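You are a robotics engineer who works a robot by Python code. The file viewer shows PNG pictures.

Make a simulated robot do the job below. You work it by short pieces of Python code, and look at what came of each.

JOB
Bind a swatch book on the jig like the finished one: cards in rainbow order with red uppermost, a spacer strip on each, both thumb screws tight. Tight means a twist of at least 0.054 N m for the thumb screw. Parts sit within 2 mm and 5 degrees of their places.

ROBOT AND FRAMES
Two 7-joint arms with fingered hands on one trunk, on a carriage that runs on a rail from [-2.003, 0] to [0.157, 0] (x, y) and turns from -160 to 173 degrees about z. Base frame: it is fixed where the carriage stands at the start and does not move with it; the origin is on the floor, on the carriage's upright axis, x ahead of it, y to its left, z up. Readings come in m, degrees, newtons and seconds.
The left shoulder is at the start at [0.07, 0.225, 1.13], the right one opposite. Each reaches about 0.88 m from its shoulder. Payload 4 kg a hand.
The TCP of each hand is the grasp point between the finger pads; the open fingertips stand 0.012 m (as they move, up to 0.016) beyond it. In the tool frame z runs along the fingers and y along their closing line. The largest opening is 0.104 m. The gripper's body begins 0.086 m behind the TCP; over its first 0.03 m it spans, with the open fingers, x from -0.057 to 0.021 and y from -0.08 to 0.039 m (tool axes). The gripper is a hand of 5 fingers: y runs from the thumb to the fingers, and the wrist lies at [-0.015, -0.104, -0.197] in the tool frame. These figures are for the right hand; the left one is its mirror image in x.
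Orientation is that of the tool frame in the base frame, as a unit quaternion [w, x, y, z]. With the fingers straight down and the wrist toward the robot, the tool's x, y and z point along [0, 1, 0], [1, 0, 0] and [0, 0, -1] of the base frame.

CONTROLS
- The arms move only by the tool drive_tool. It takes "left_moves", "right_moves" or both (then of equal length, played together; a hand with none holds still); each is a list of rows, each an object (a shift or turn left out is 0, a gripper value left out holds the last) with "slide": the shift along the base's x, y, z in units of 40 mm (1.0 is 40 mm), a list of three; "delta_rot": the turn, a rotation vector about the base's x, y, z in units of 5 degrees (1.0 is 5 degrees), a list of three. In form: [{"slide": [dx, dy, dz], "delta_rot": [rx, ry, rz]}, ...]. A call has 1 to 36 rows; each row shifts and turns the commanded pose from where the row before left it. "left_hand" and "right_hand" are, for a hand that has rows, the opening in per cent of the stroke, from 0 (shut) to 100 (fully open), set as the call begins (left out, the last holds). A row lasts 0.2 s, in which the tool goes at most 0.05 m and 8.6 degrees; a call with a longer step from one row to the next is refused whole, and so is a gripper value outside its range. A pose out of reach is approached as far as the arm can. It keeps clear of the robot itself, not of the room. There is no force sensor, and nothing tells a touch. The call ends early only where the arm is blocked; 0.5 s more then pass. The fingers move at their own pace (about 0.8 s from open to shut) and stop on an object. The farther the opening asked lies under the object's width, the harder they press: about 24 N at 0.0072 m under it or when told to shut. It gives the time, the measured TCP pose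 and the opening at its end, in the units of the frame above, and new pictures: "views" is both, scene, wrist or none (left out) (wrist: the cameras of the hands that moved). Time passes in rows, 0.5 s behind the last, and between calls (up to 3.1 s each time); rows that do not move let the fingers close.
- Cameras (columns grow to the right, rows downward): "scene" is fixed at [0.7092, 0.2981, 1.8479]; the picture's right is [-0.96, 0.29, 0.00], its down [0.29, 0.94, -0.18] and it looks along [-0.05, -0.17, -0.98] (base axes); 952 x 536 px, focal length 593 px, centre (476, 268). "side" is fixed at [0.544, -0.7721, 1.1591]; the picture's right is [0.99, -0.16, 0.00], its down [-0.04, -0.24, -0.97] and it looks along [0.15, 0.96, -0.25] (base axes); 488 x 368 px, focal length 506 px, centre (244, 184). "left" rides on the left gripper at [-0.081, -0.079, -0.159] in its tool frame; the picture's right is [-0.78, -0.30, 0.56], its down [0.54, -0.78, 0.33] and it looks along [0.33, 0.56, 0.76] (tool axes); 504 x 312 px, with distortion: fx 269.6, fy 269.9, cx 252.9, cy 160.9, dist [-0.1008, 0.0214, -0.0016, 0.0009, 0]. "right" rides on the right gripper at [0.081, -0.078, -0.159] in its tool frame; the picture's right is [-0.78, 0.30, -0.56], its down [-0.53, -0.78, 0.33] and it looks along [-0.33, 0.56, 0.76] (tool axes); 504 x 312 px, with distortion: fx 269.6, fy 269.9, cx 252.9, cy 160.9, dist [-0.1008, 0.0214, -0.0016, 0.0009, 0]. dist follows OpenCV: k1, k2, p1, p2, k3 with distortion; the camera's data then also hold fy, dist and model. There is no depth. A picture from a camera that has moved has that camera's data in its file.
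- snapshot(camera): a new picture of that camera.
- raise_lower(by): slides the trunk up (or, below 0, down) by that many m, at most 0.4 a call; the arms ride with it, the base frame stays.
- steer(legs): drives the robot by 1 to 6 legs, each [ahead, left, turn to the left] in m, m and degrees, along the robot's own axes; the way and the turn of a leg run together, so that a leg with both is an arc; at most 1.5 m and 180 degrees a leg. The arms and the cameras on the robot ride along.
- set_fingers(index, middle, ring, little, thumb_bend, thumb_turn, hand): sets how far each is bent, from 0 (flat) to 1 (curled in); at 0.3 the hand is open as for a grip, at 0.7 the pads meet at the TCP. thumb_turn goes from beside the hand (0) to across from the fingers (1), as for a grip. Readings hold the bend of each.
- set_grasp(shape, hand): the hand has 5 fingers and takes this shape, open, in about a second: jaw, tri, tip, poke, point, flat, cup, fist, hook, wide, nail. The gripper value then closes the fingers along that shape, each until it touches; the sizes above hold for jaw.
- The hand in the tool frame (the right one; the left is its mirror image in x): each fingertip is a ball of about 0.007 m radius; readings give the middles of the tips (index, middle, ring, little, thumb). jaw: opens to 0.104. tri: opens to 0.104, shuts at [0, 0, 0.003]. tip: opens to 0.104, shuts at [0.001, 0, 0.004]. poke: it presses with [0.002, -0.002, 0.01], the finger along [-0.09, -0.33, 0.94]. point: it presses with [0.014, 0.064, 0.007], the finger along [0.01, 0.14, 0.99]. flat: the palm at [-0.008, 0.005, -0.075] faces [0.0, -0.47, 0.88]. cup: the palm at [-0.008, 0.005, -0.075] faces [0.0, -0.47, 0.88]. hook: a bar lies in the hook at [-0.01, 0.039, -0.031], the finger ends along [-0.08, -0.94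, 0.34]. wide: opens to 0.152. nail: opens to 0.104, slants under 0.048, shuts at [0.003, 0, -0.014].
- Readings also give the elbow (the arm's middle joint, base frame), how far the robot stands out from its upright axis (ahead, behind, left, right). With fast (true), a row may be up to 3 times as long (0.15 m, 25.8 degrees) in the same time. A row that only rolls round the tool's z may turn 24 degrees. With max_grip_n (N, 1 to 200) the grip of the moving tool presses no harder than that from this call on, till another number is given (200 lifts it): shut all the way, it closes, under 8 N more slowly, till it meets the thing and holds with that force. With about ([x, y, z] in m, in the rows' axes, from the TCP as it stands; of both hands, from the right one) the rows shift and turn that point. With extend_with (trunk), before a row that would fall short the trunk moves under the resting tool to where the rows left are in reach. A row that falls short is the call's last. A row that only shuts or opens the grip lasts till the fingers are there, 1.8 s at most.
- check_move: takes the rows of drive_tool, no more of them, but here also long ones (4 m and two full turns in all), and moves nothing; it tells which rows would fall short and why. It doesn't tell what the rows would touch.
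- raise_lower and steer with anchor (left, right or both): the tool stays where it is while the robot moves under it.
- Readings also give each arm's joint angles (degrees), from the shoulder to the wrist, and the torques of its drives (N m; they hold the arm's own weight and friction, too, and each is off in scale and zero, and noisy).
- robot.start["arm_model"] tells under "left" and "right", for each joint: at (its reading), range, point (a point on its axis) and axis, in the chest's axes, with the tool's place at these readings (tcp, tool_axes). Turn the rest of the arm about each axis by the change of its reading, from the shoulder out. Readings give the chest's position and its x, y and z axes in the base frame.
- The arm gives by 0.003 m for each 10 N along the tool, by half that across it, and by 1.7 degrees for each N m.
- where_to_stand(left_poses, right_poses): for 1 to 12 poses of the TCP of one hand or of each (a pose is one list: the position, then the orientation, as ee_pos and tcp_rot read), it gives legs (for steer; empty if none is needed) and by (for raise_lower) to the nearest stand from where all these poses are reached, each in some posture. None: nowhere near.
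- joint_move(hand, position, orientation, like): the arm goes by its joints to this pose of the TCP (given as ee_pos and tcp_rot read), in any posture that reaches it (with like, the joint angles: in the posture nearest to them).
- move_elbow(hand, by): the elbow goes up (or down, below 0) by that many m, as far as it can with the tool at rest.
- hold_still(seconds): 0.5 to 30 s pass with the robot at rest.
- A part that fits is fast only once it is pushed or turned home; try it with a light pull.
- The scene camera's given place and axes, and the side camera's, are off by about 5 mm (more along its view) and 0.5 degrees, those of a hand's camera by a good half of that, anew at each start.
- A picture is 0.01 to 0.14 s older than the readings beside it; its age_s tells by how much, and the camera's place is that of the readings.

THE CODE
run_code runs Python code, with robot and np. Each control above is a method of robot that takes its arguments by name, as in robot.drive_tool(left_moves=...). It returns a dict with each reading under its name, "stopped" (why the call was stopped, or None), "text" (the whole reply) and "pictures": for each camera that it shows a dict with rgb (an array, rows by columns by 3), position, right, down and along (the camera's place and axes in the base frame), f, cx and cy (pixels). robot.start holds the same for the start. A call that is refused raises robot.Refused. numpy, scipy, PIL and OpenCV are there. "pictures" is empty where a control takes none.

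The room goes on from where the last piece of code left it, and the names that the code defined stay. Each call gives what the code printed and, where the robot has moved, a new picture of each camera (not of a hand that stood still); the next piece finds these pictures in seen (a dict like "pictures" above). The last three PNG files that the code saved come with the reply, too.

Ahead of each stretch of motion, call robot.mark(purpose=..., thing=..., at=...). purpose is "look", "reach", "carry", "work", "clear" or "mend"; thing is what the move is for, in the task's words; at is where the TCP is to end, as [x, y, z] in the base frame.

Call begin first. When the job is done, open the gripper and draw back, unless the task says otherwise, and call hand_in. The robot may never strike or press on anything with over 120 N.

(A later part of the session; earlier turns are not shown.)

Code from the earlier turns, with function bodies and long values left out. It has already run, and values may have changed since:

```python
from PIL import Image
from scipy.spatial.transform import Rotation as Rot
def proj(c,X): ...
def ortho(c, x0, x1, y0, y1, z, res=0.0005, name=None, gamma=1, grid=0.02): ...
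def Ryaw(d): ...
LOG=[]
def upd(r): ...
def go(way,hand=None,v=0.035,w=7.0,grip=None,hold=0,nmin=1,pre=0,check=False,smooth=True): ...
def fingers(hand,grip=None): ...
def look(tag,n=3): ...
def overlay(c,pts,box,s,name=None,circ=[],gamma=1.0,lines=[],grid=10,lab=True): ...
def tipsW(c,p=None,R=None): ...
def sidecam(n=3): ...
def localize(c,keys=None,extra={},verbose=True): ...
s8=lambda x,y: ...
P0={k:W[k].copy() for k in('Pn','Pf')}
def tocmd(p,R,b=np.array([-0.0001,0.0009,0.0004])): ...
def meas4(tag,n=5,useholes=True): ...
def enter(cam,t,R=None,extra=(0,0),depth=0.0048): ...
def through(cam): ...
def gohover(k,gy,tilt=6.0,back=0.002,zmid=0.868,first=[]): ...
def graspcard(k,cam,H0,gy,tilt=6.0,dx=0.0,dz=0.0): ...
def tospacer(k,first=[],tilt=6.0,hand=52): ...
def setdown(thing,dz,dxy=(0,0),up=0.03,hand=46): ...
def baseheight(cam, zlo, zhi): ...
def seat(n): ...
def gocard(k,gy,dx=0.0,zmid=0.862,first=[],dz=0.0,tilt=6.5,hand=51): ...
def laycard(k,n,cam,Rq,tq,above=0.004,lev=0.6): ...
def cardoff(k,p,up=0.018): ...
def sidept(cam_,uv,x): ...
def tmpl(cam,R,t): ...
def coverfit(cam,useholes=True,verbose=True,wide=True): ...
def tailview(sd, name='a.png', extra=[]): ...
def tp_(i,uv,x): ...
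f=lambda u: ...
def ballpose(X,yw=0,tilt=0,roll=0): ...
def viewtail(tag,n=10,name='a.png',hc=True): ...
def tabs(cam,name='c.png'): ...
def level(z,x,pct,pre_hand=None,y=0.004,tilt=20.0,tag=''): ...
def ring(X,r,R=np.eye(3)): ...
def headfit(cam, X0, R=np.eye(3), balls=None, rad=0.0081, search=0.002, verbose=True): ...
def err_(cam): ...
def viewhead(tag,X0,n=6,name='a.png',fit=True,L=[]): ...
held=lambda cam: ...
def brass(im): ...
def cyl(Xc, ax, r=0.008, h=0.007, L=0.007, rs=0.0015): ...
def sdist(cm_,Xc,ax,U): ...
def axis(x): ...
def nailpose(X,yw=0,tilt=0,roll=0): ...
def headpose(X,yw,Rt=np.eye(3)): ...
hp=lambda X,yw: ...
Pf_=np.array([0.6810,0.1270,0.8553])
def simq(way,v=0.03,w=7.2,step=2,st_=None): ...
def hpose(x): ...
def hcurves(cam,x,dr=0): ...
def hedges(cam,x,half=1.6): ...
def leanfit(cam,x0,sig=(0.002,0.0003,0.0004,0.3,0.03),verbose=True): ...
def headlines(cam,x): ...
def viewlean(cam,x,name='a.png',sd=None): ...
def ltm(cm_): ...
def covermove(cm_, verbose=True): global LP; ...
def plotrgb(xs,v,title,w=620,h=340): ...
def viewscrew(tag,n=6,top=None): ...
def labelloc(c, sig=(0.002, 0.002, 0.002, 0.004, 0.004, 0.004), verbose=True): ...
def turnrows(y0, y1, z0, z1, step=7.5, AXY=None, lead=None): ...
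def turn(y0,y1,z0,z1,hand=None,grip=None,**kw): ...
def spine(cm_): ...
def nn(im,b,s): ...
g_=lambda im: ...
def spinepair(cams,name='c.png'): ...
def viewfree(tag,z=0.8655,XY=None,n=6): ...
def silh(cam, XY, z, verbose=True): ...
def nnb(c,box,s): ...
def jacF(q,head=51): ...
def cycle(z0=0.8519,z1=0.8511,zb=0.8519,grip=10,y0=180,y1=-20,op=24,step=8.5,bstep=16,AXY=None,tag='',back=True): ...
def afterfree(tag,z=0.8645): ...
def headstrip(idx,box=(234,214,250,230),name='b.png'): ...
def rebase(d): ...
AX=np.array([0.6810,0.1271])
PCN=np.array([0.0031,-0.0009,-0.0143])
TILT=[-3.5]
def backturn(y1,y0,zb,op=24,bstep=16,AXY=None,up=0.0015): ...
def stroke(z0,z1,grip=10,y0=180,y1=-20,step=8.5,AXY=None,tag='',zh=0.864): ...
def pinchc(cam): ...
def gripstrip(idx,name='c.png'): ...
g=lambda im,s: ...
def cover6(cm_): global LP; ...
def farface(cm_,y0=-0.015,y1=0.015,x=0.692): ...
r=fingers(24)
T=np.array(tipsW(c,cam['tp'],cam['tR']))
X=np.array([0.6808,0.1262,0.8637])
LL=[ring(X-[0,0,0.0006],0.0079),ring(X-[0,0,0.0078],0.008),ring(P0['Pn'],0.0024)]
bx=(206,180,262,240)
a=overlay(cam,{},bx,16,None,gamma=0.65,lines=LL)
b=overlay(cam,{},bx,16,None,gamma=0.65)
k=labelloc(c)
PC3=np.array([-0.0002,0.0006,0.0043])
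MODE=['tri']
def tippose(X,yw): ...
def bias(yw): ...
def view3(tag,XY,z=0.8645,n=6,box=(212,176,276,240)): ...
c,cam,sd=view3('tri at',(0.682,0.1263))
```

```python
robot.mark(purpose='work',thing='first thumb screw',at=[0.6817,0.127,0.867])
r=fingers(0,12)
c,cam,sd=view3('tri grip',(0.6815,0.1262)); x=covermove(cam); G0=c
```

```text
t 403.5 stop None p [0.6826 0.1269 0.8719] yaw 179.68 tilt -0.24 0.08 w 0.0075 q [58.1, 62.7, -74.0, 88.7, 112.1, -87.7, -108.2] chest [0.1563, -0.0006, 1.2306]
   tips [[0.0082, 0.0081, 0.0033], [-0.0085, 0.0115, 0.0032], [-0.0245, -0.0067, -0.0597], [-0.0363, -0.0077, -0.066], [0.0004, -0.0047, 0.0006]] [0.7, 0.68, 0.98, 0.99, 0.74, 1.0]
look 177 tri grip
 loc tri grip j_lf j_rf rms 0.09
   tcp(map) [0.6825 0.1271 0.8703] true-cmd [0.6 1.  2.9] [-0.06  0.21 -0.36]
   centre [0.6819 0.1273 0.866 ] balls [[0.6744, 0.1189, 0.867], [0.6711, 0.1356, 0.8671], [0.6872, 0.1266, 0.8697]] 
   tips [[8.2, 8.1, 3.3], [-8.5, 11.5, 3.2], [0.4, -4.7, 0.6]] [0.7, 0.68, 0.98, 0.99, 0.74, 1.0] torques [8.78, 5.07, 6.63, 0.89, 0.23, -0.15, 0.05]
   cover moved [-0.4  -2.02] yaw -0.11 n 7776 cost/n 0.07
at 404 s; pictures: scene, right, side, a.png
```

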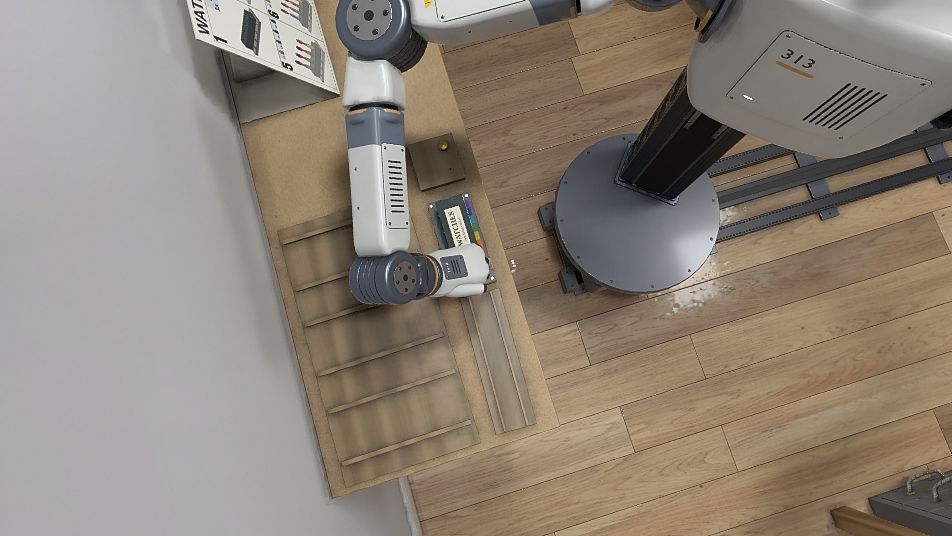

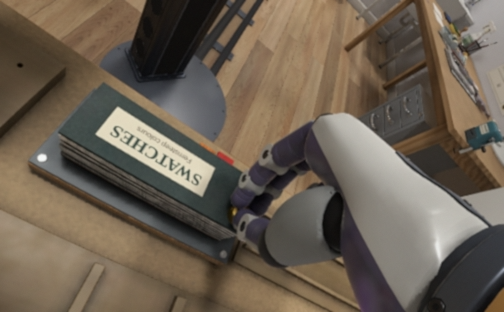

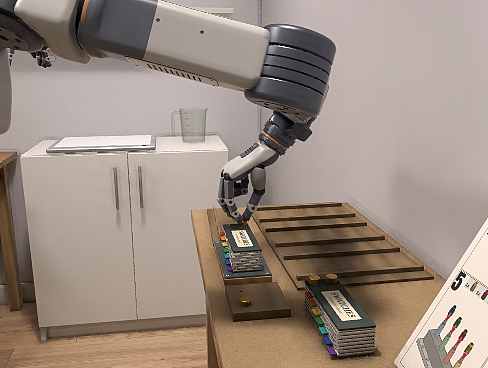

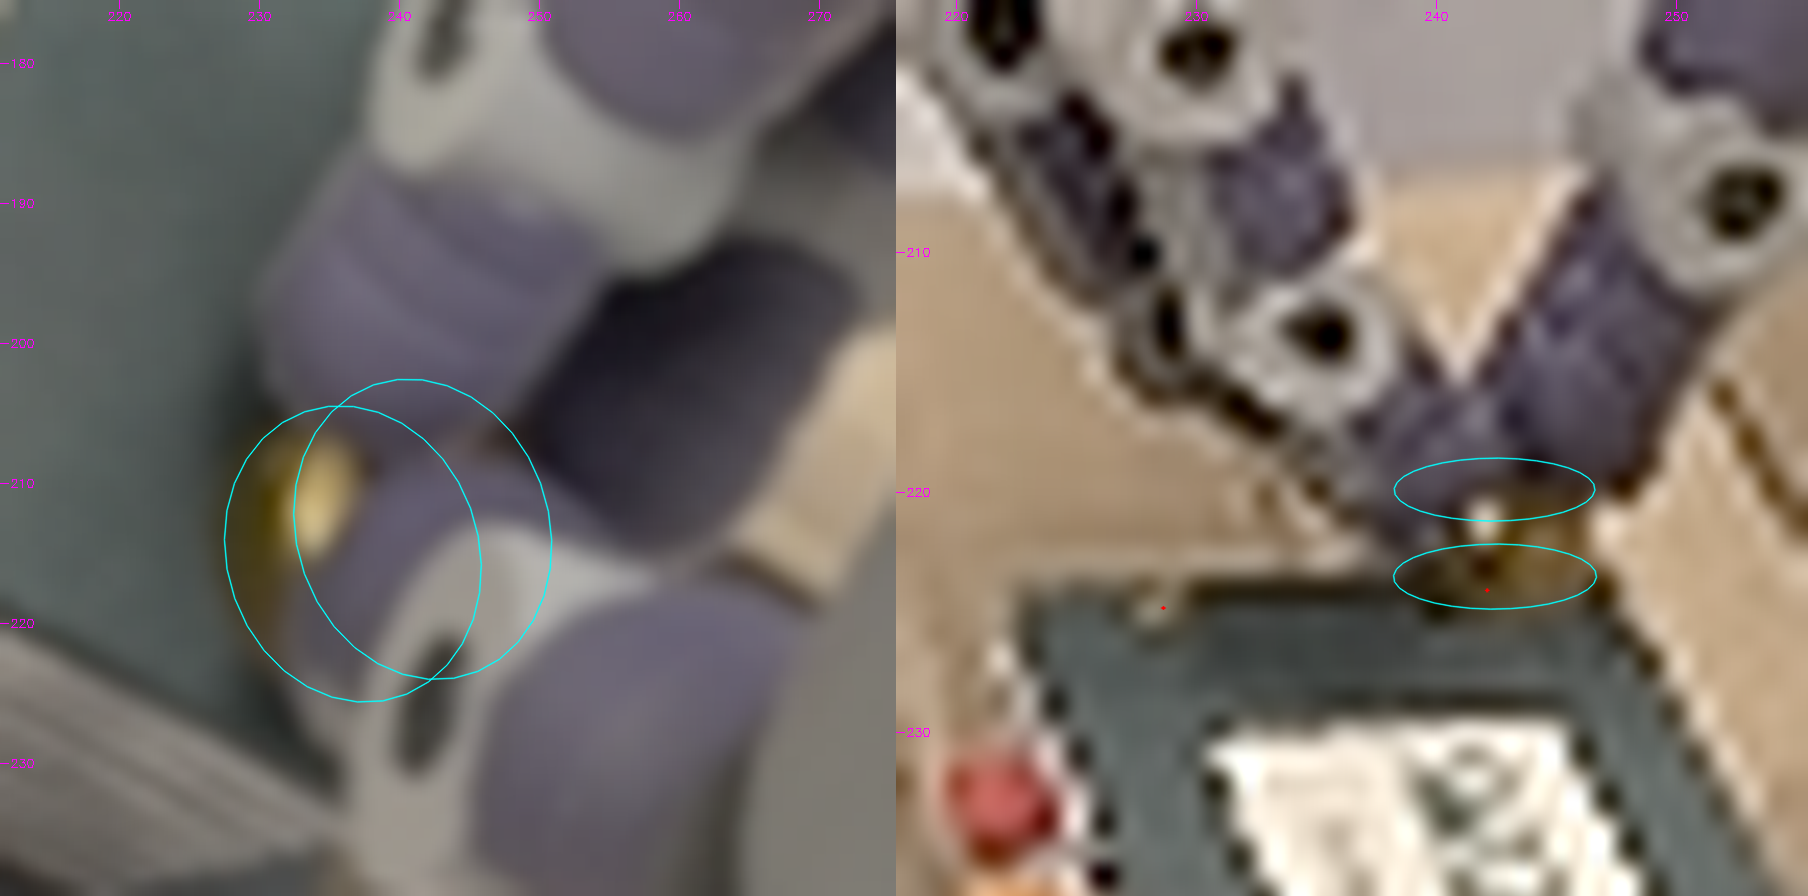

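```python
robot.mark(purpose='mend',thing='first thumb screw',at=[0.681,0.129,0.885])
go(tocmd(np.array([0.6808,0.1292,0.885]),Ryaw(180),bias(180)),v=0.012,hand=30,pre=1)
r=robot.set_grasp(shape='nail',hand='right'); upd(r); MODE[0]='nail'; TILT[0]=-2.0
r=fingers(24)
c=look('nail above',n=6); cam=localize(c); x=covermove(cam); sd=sidecam(10); c['sd']=sd; print('pinch',np.round(pinchc(cam),4))
X=np.array([0.6812,0.1262,0.8640]); LL=[ring(X-[0,0,0.0006],0.0079),ring(X-[0,0,0.0078],0.008),ring(P0['Pn'],0.0024)]
bx=(206,180,262,240); a=overlay(cam,{},bx,16,None,gamma=0.65,lines=LL); b=overlay(cam,{},bx,16,None,gamma=0.65); Image.fromarray(np.hstack([a,b])).save('a.png')
Image.fromarray(np.hstack([nnb(LOG[175]['sd'],(218,210,252,238),24),nnb(sd,(218,210,252,238),24)])).save('b.png')
Image.fromarray(ortho(cam,0.636,0.700,0.090,0.145,0.8553,res=0.00006,gamma=0.65,grid=0.005)).save('c.png')
```

```text
t 405.2 stop None p [0.6804 0.129  0.8851] yaw 179.68 tilt -0.32 0.16 w 0.0313 q [59.1, 63.2, -73.3, 90.2, 112.5, -88.8, -106.4] chest [0.1574, 0.0005, 1.2307]
   rows 3 meas-cmd mm [ 0.1 -0.1  0.7]
t 406.1 stop None p [0.6805 0.1292 0.8849] yaw 179.68 tilt -0.32 0.16 w 0.0907 q [59.1, 63.2, -73.3, 90.2, 112.5, -88.8, -106.5] chest [0.1575, 0.0006, 1.2307]
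t 408.1 stop None p [0.6805 0.1292 0.8849] yaw 179.68 tilt -0.32 0.16 w 0.025 q [59.1, 63.2, -73.3, 90.2, 112.5, -88.8, -106.5] chest [0.1575, 0.0006, 1.2307]
   tips [[0.0027, 0.0177, -0.0131], [-0.0094, -0.004, -0.0473], [-0.0241, -0.0072, -0.0558], [-0.0362, -0.0069, -0.0616], [0.0021, -0.0202, -0.016]] [0.72, 0.94, 0.95, 0.96, 0.5, 1.0]
look 178 nail above
 loc nail above j_lf j_rf rms 0.15
   tcp(map) [0.6804 0.1291 0.8844] true-cmd [ 0.1 -0.  -0. ] [-0.11  0.24 -0.39]
   cover moved [-1.47 -0.78] yaw 2.24 n 7776 cost/n 0.09
pinch [0.6814 0.126  0.8987]
at 408 s; pictures: scene, right, side, a.png, b.png, c.png
```

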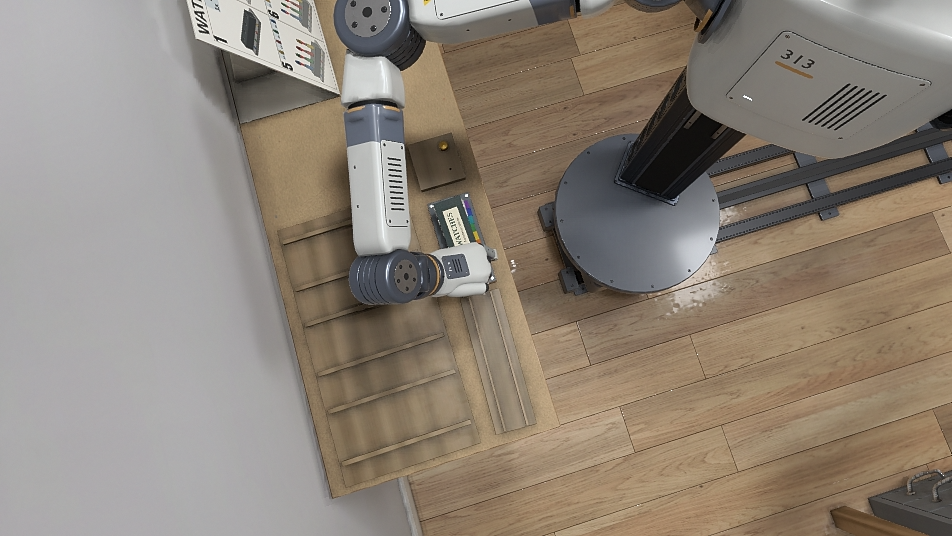

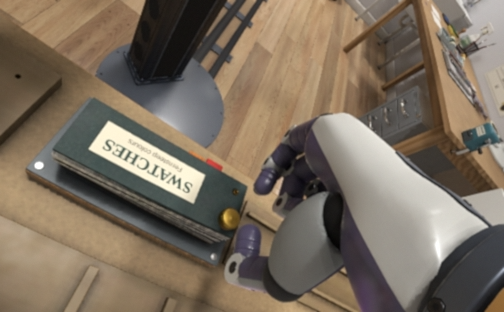

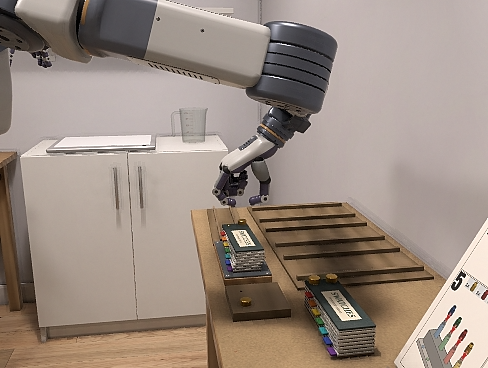

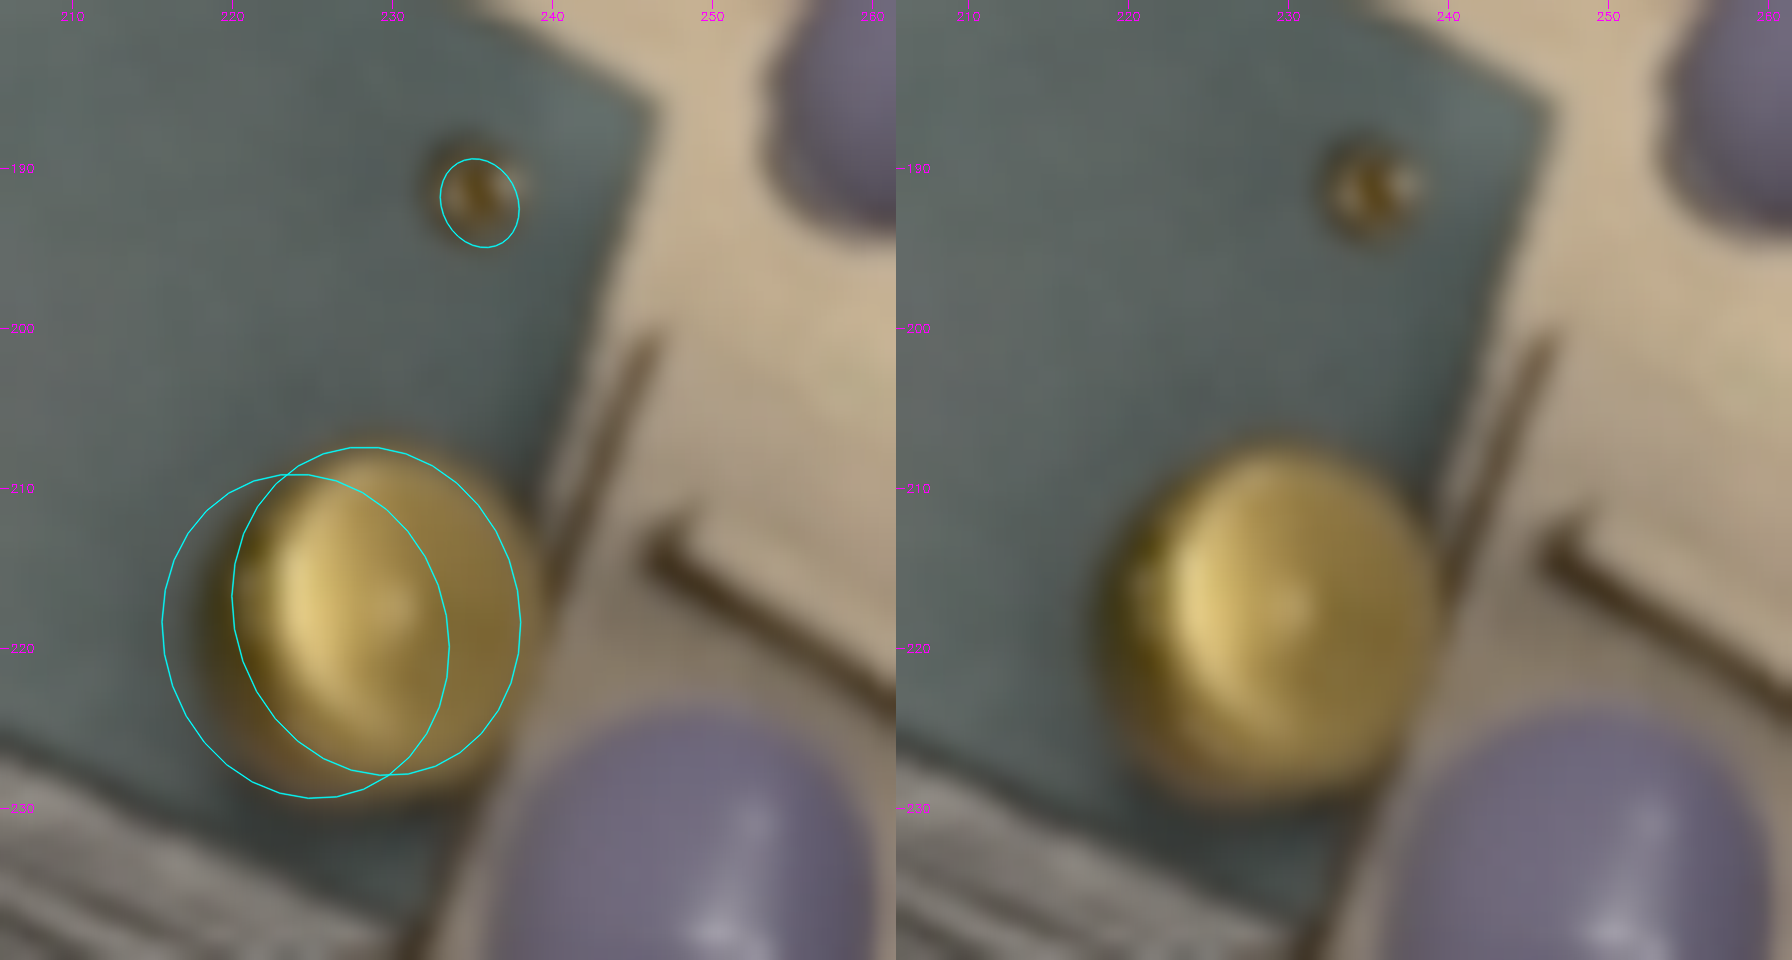

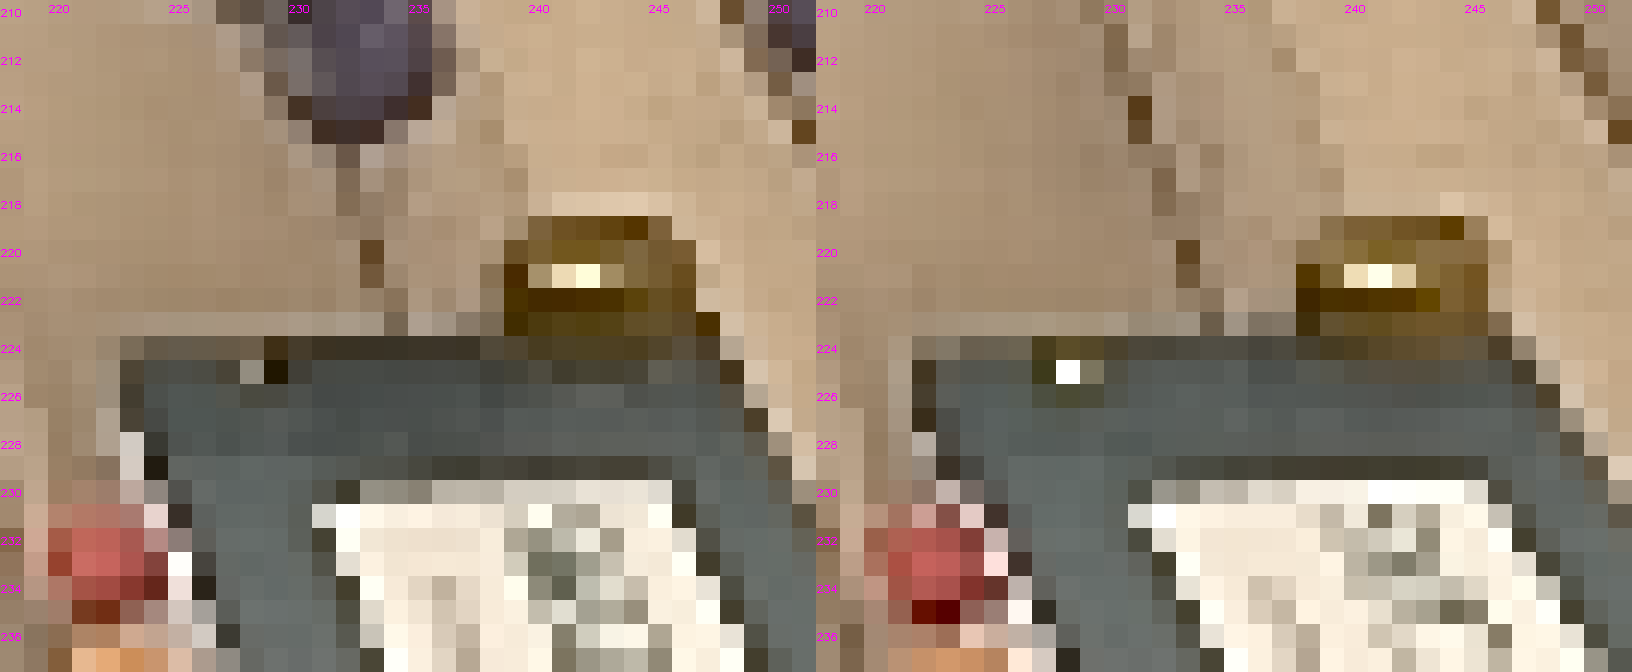

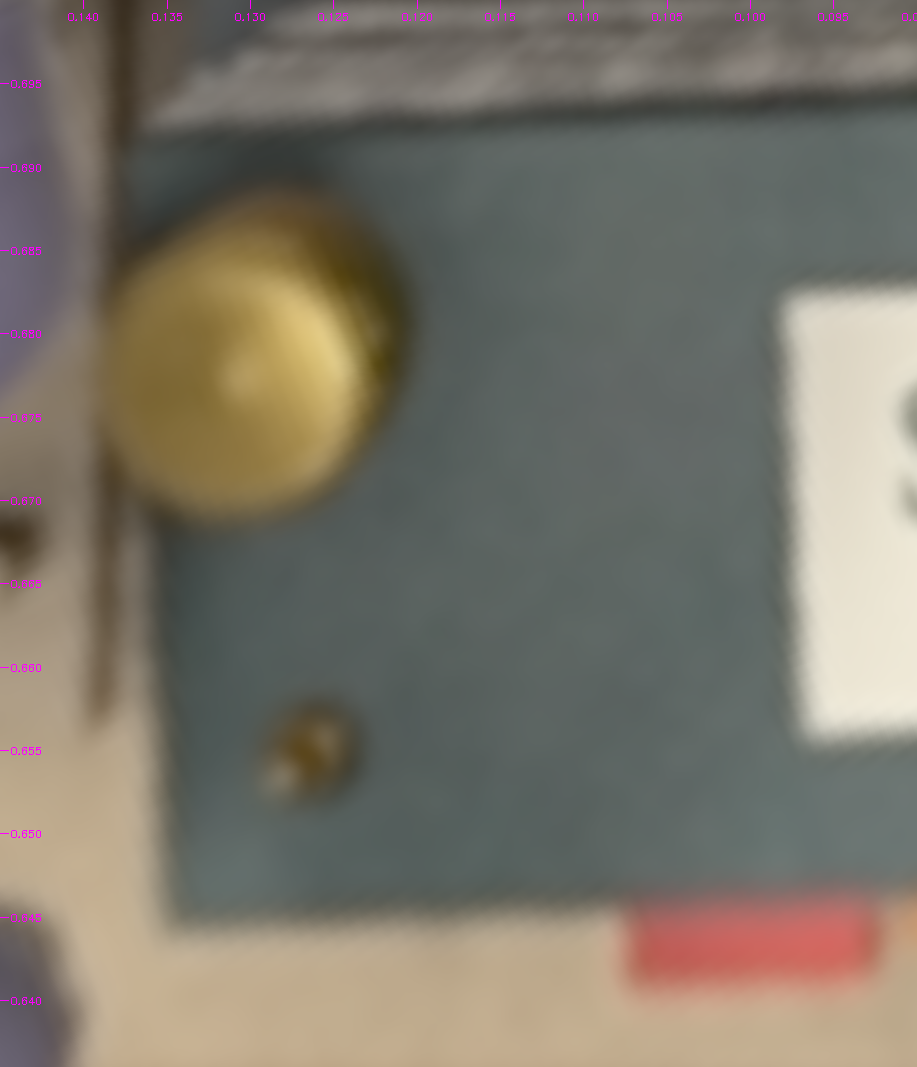

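```python
tailview(sd,'b.png'); tabs(sd,None)
Image.fromarray(np.hstack([overlay(s_,{},(208,208,276,284),13,None,gamma=0.7) for s_ in (LOG[175]['sd'],sd)])).save('c.png')
Image.fromarray(np.hstack([g(LOG[175]['rgb'][80:290,20:270],3.7),g(LOG[178]['rgb'][80:290,20:270],3.7)])).save('a.png'); cover6(cam)
```

```text
tabs outer/inner {'violet': '1.3/0.4', 'blue': '0.2/-0.9', 'cyan': '1.5/0.9', 'green': '3.2/2.1', 'yellow': '2.1/1.3', 'orange': '0.7/0.4', 'red': '-2.7/2.0'}
   cover [-1.31 -0.78  0.35] [-0.    0.07  2.24] cost 0.074
at 408 s; pictures: b.png, c.png, a.png
```

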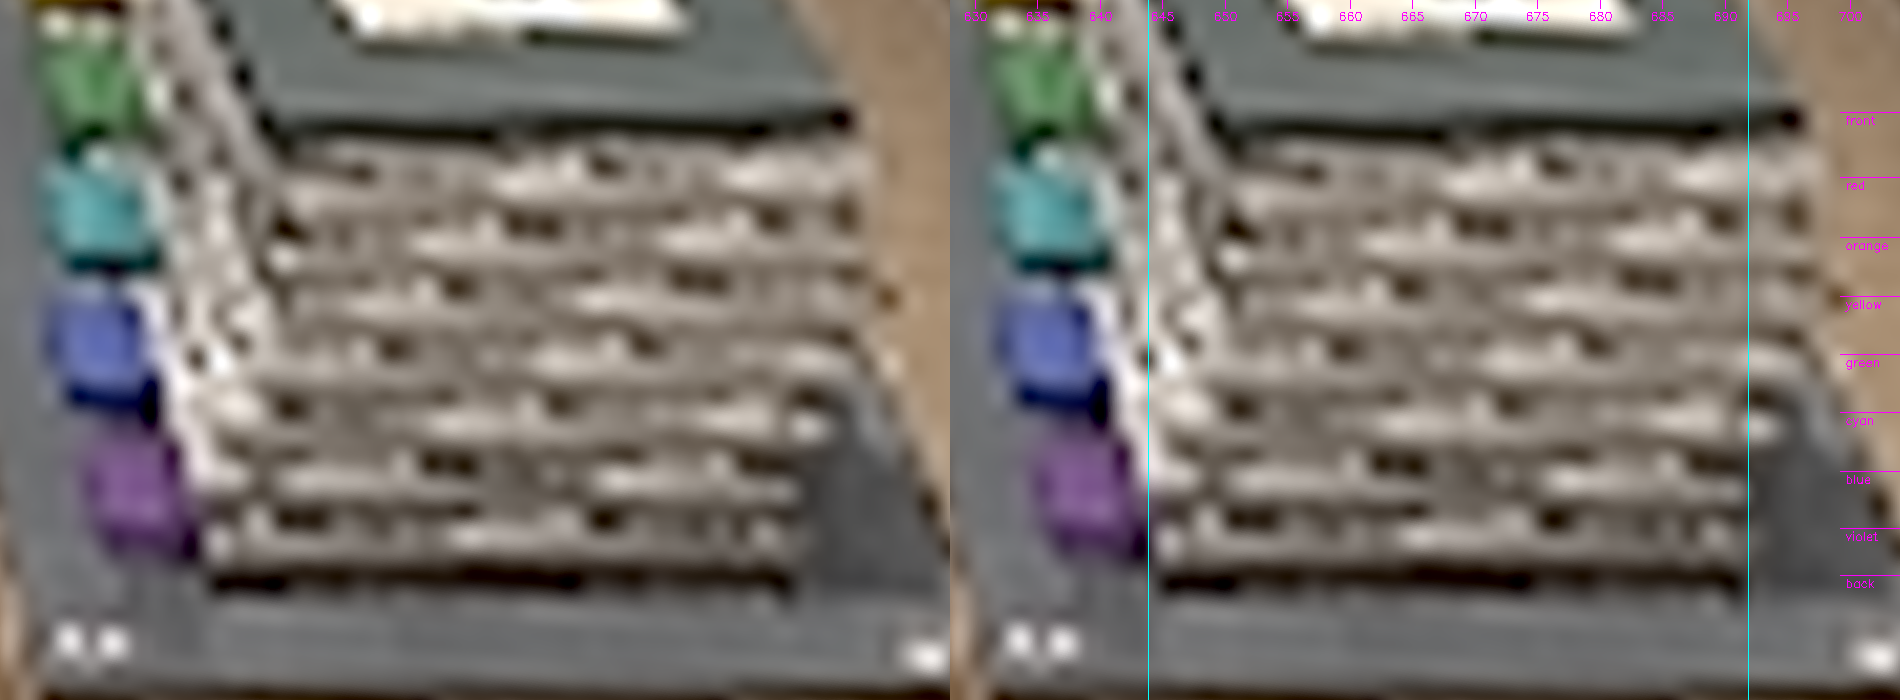

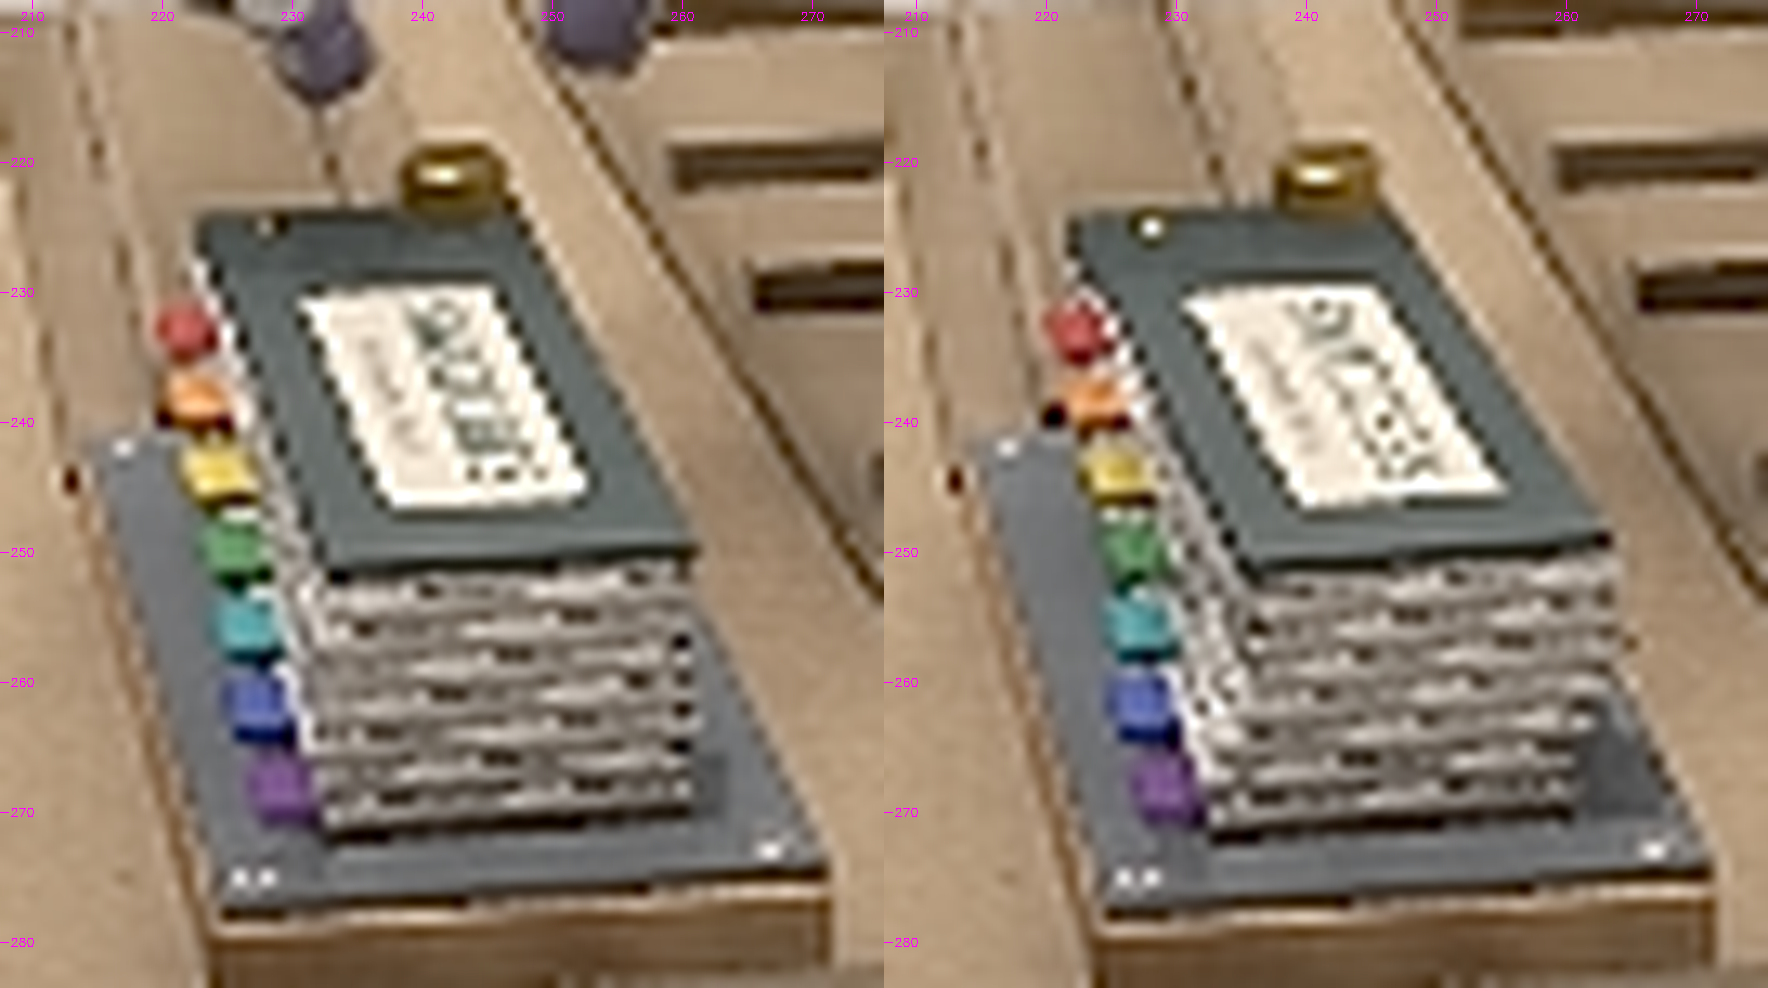

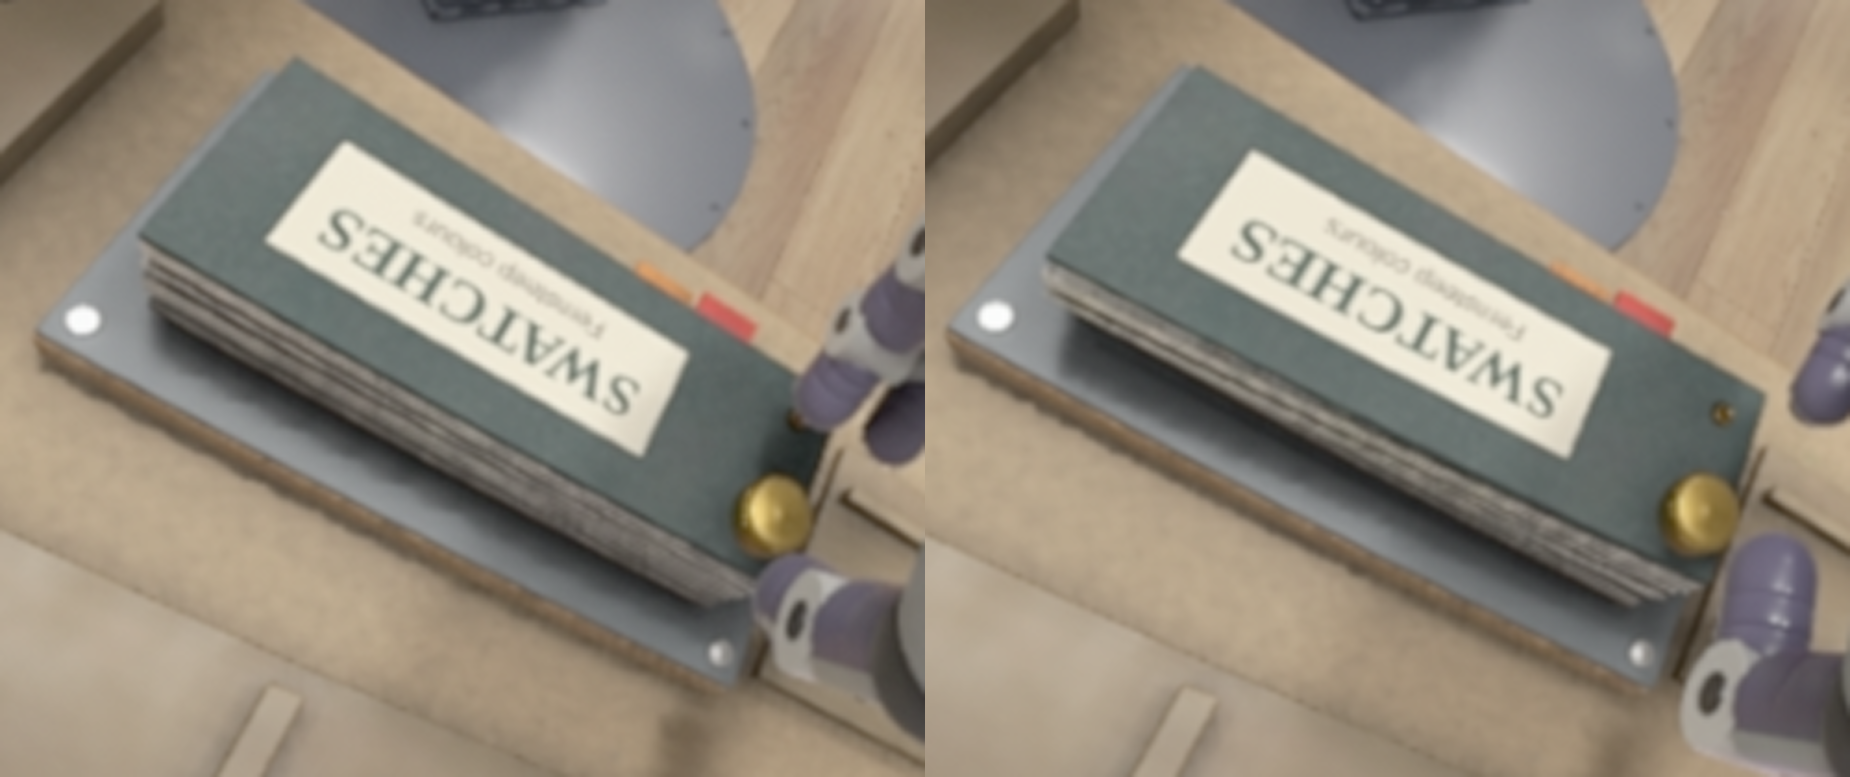

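```python
def gripmeas(c,verbose=True):
    im=c['rgb'].astype(float); s=im.sum(2)+30; pur=(im[...,2]-im[...,1])/s; br=(im[...,0]-im[...,2])/s
    def cen(F,rows,cols,lo,hi):
        m=np.clip((F[rows[0]:rows[1],cols[0]:cols[1]]-lo)/(hi-lo),0,1); x=np.arange(cols[0],cols[1]); y=np.arange(rows[0],rows[1]); return (m.sum(0)*x).sum()/m.sum(),(m.sum(1)*y).sum()/m.sum(),m.sum()
    i=cen(pur,(186,196),(240,274),0.005,0.03); t=cen(pur,(222,234),(230,272),0.005,0.03); h=cen(br,(204,212),(226,272),0.13,0.2)
    if verbose: print('   index %.2f thumb %.2f head %.2f (w %.1f)  twist %.2f  ecc %.2f'%(i[0],t[0],h[0],h[2]/8,t[0]-i[0],h[0]-(i[0]+t[0])/2))
    return i[0],t[0],h[0]
for i in (147,149,150,151,155,158,159,161,163,164,165,167,169,171):
    print(i,LOG[i]['tag'].ljust(16),np.round(1000*np.array(LOG[i]['r']['right_fingertips']),1)[[0,4]].tolist(),end=''); gripmeas(LOG[i])
gripstrip([158,159,161,164,165,167,169,171],'a.png')
```

```text
147 scr1 near post   [[2.4, 12.0, -12.4], [2.9, -15.5, -15.5]]   index 260.16 thumb 250.40 head 249.02 (w 26.6)  twist -9.76  ecc -6.26
149 scr1 entered     [[2.4, 12.0, -12.4], [2.9, -15.5, -15.5]]   index 259.61 thumb 249.91 head 252.81 (w 25.4)  twist -9.70  ecc -1.95
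150 scr1 yaw 90      [[2.4, 12.0, -12.4], [2.9, -15.5, -15.5]]   index 260.24 thumb 249.93 head 252.76 (w 24.5)  twist -10.31  ecc -2.32
151 scr1 yaw -20     [[3.9, 11.8, -14.1], [2.9, -15.5, -15.5]]   index 260.05 thumb 250.14 head 250.03 (w 25.9)  twist -9.91  ecc -5.06
155 unloaded         [[3.7, 12.6, -13.3], [3.8, -13.4, -14.7]]   index 259.55 thumb 250.05 head 247.42 (w 24.7)  twist -9.50  ecc -7.38
158 regrip 2         [[3.2, 12.1, -13.1], [2.5, -15.2, -14.8]]   index 259.70 thumb 249.06 head 252.76 (w 26.2)  twist -10.63  ecc -1.62
159 stroke 2 end     [[3.2, 12.1, -13.1], [3.0, -14.3, -15.5]]   index 260.70 thumb 250.27 head 249.65 (w 25.9)  twist -10.43  ecc -5.84
161 stroke end 3     [[3.4, 12.3, -12.7], [2.5, -13.3, -15.0]]   index 260.36 thumb 251.04 head 249.97 (w 26.1)  twist -9.32  ecc -5.73
163 grip 4           [[3.4, 11.6, -12.8], [2.9, -13.8, -14.5]]   index 259.60 thumb 248.73 head 253.29 (w 25.5)  twist -10.86  ecc -0.88
164 push 4           [[2.9, 11.9, -12.7], [2.9, -13.8, -14.5]]   index 259.49 thumb 248.86 head 253.35 (w 25.7)  twist -10.63  ecc -0.83
165 stroke 4 end     [[3.6, 11.7, -13.0], [2.9, -13.8, -14.5]]   index 259.50 thumb 250.00 head 249.88 (w 26.1)  twist -9.51  ecc -4.87
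167 stroke end 5     [[3.2, 11.8, -13.0], [2.6, -14.0, -15.5]]   index 260.32 thumb 249.55 head 249.96 (w 25.5)  twist -10.78  ecc -4.97
169 stroke end 6     [[3.3, 11.9, -14.4], [2.0, -14.1, -16.7]]   index 260.72 thumb 251.82 head 251.24 (w 25.3)  twist -8.90  ecc -5.03
171 stroke end 7     [[3.7, 12.1, -15.2], [3.1, -14.5, -14.9]]   index 259.63 thumb 250.05 head 247.86 (w 25.4)  twist -9.58  ecc -6.98
at 408 s; pictures: a.png
```

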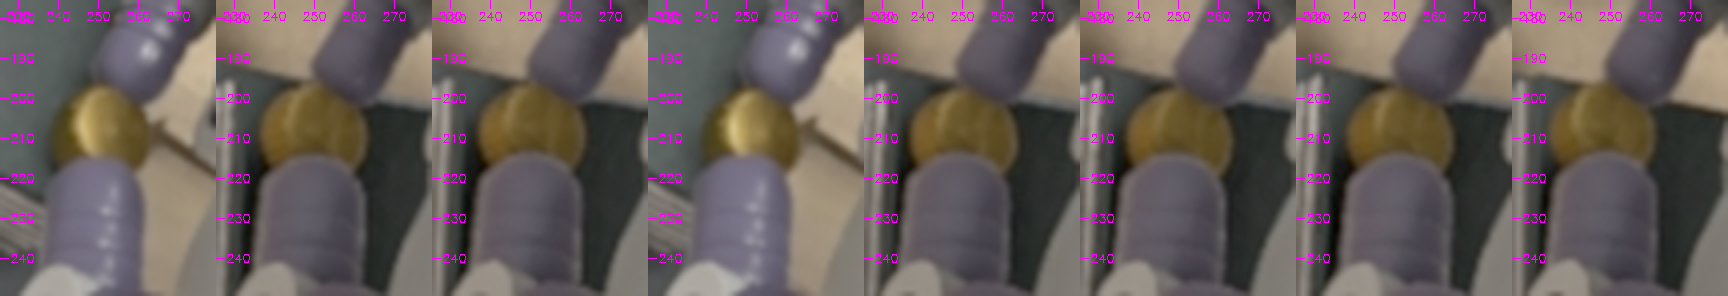

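```python
def viewn(tag,XY=None,z=0.8648,n=5,name='a.png',sdb=(220,203,256,239)):
    XY=AX if XY is None else XY
    c=look(tag,n=n); cam=localize(c); sd=sidecam(8); c['sd']=sd; T=np.array(tipsW(c,cam['tp'],cam['tR']))
    print('   pinch',np.round(pinchc(cam),4),'balls',np.round(T[[0,4]],4).tolist(),'tips',np.round(1000*np.array(c['r']['right_fingertips']),1)[[0,4]].tolist())
    X=np.array([XY[0],XY[1],z]); LL=[ring(X-[0,0,0.0006],0.0079),ring(X-[0,0,0.0076],0.008)]
    a=overlay(cam,{},(222,178,284,240),15,None,gamma=0.65,lines=LL); b=overlay(sd,{'p':Pf_,'n':P0['Pn']},sdb,26,None,gamma=0.7,lines=LL,lab=False); Image.fromarray(np.hstack([a[:930],b[:930]])).save(name)
    return c,cam,sd
def bias(yw): return np.array([np.interp(yw,[-20,90,180],[0.0006,0.0005,0.0003]),np.interp(yw,[-20,90,180],[-0.0005,-0.0001,0.0001]),0.0004])
robot.mark(purpose='reach',thing='first thumb screw',at=[0.680,0.130,0.850])
go(tocmd(*tippose([0.6810,0.1272,0.8528],180),bias(180)),v=0.012)
c,cam,sd=viewn('at 9'); silh(cam,AX,0.8648); x=covermove(cam)
```

```text
t 409.3 stop None p [0.6799 0.1302 0.8483] yaw 179.83 tilt -1.86 0.25 w 0.0254 q [55.7, 60.5, -73.8, 85.4, 112.1, -87.0, -110.2] chest [0.1575, 0.0007, 1.2307]
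   rows 4 meas-cmd mm [ 0.5985  0.     -1.0401]
look 179 at 9
 loc at 9 j_rf rms 0.03
   tcp(map) [0.679  0.1311 0.8487] true-cmd [-0.3  0.9 -0.6] [-0.14 -0.03 -0.17]
   pinch [0.6803 0.128  0.863 ] balls [[0.6596, 0.1289, 0.8632], [0.6994, 0.1289, 0.8632]] tips [[2.2, 19.8, -13.8], [2.1, -19.9, -15.2]]
    far [9.  8.7 8.5 8.3 8.1 7.8 7.6 8.4 9.1 9.7 9.5]
    low [2.7 3.2 3.3 3.4 3.3 3.2 3.3 3.3 3.1 2.8 2.5]
   cover moved [-2.15 -0.87] yaw 2.50 n 7776 cost/n 0.10
at 409 s; pictures: scene, right, side, a.png
```

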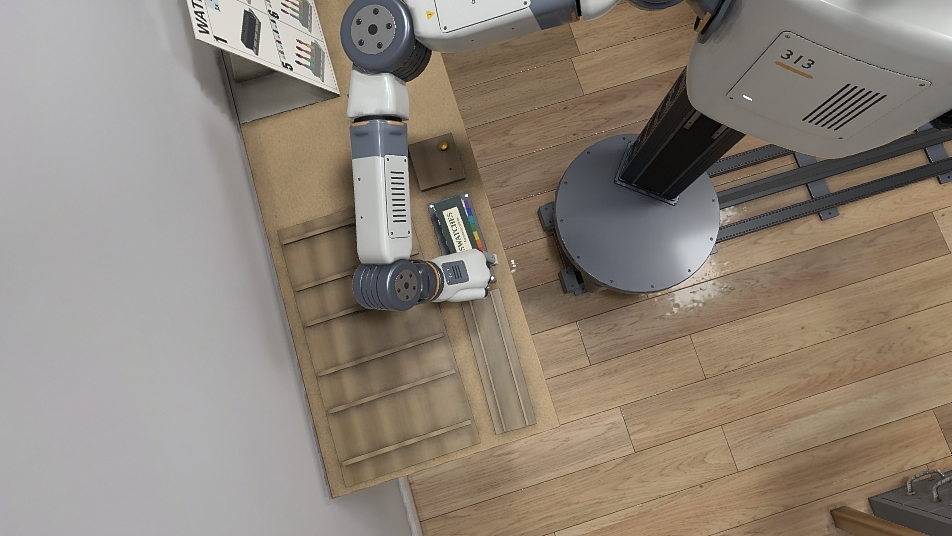

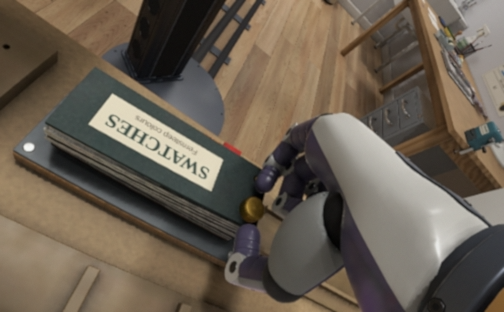

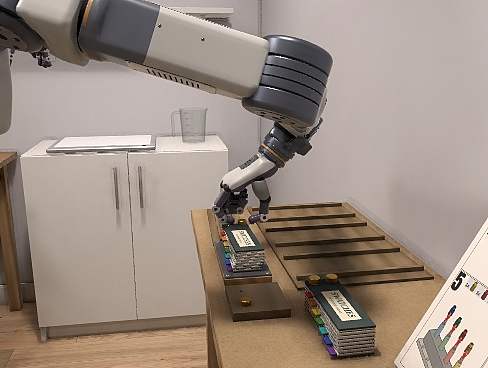

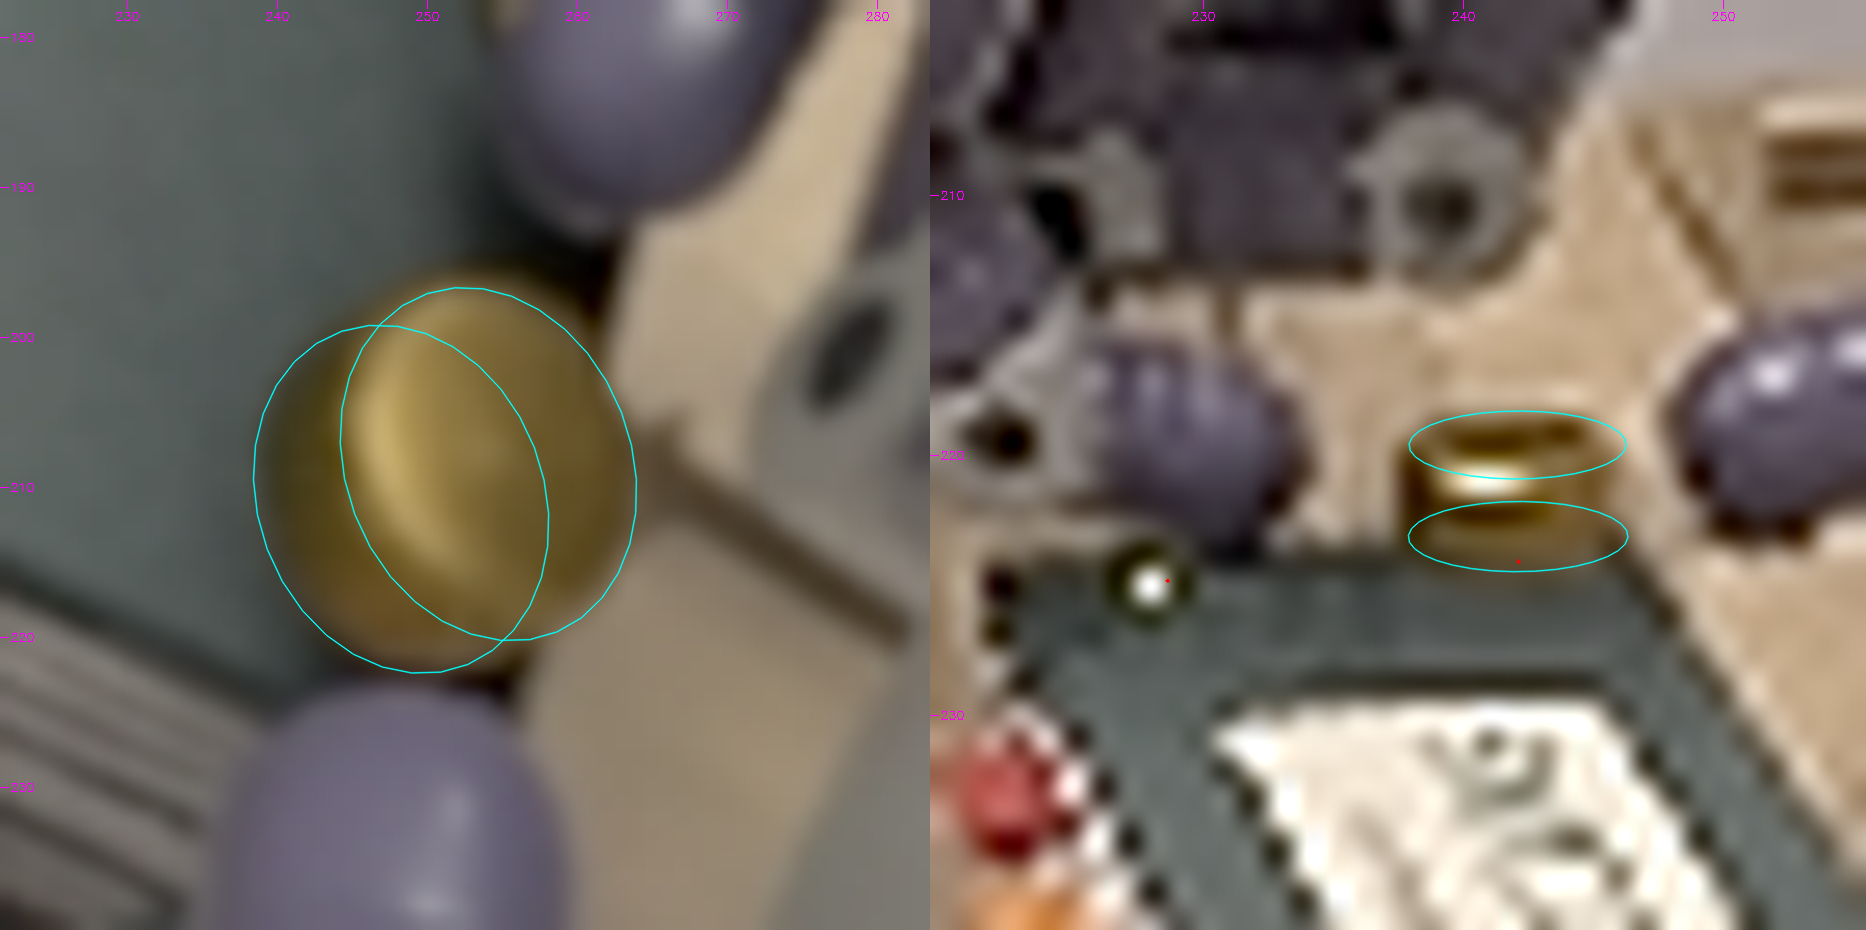

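```python
robot.mark(purpose='work',thing='first thumb screw',at=[0.684,0.128,0.850])
fingers(0,6); c0,cam0,sd0=viewn('grip 9',name='b.png'); gripmeas(c0)
turn(180,80,0.8531,0.8529,step=8.5)
c,cam,sd=viewn('9 at 80'); gripmeas(c); gripstrip([len(LOG)-2,len(LOG)-1,150])
```

```text
t 410.8 stop None p [0.68   0.13   0.8485] yaw 179.83 tilt -1.86 0.25 w 0.0112 q [55.7, 60.5, -73.8, 85.5, 112.0, -87.0, -110.2] chest [0.1575, 0.0006, 1.2307]
   tips [[0.0026, 0.0122, -0.0135], [-0.0096, -0.004, -0.0539], [-0.0254, -0.007, -0.0593], [-0.0359, -0.0071, -0.0669], [0.0028, -0.0146, -0.0154]] [0.74, 0.97, 0.98, 1.0, 0.5, 1.0]
look 180 grip 9
 loc grip 9 j_rf rms 0.03
   tcp(map) [0.6791 0.1308 0.8489] true-cmd [-0.2  0.6 -0.5] [-0.14 -0.05 -0.18]
   pinch [0.6804 0.1278 0.8631] balls [[0.6673, 0.1283, 0.8628], [0.6942, 0.128, 0.8638]] tips [[2.6, 12.2, -13.5], [2.8, -14.6, -15.4]]
   index 259.62 thumb 249.51 head 253.34 (w 26.3)  twist -10.11  ecc -1.22
t 414.0 stop None p [0.6855 0.1279 0.8525] yaw 79.89 tilt -2.37 0.55 w 0.0076 q [41.3, 84.1, -74.9, 118.2, 55.0, -25.0, 20.0] chest [0.1577, -0.0003, 1.2318]
   rows 13 meas-cmd mm [ 1.7133 -0.1753  3.0599] [4.85, 7.35, 6.12, 2.31, 0.14, 0.67, 0.21]
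look 181 9 at 80
 loc 9 at 80 j_ln rms 0.04
   tcp(map) [0.6858 0.1283 0.8511] true-cmd [2.1 0.2 1.7] [ 0.33  0.28 -0.06]
   pinch [0.6826 0.1273 0.8654] balls [[0.6838, 0.1368, 0.8663], [0.6812, 0.1162, 0.8664]] tips [[3.6, 8.7, -14.8], [2.6, -12.1, -15.7]]
   index 261.29 thumb 251.41 head 243.60 (w 25.3)  twist -9.88  ecc -12.75
at 414 s; pictures: scene, right, side, b.png, a.png, c.png
```

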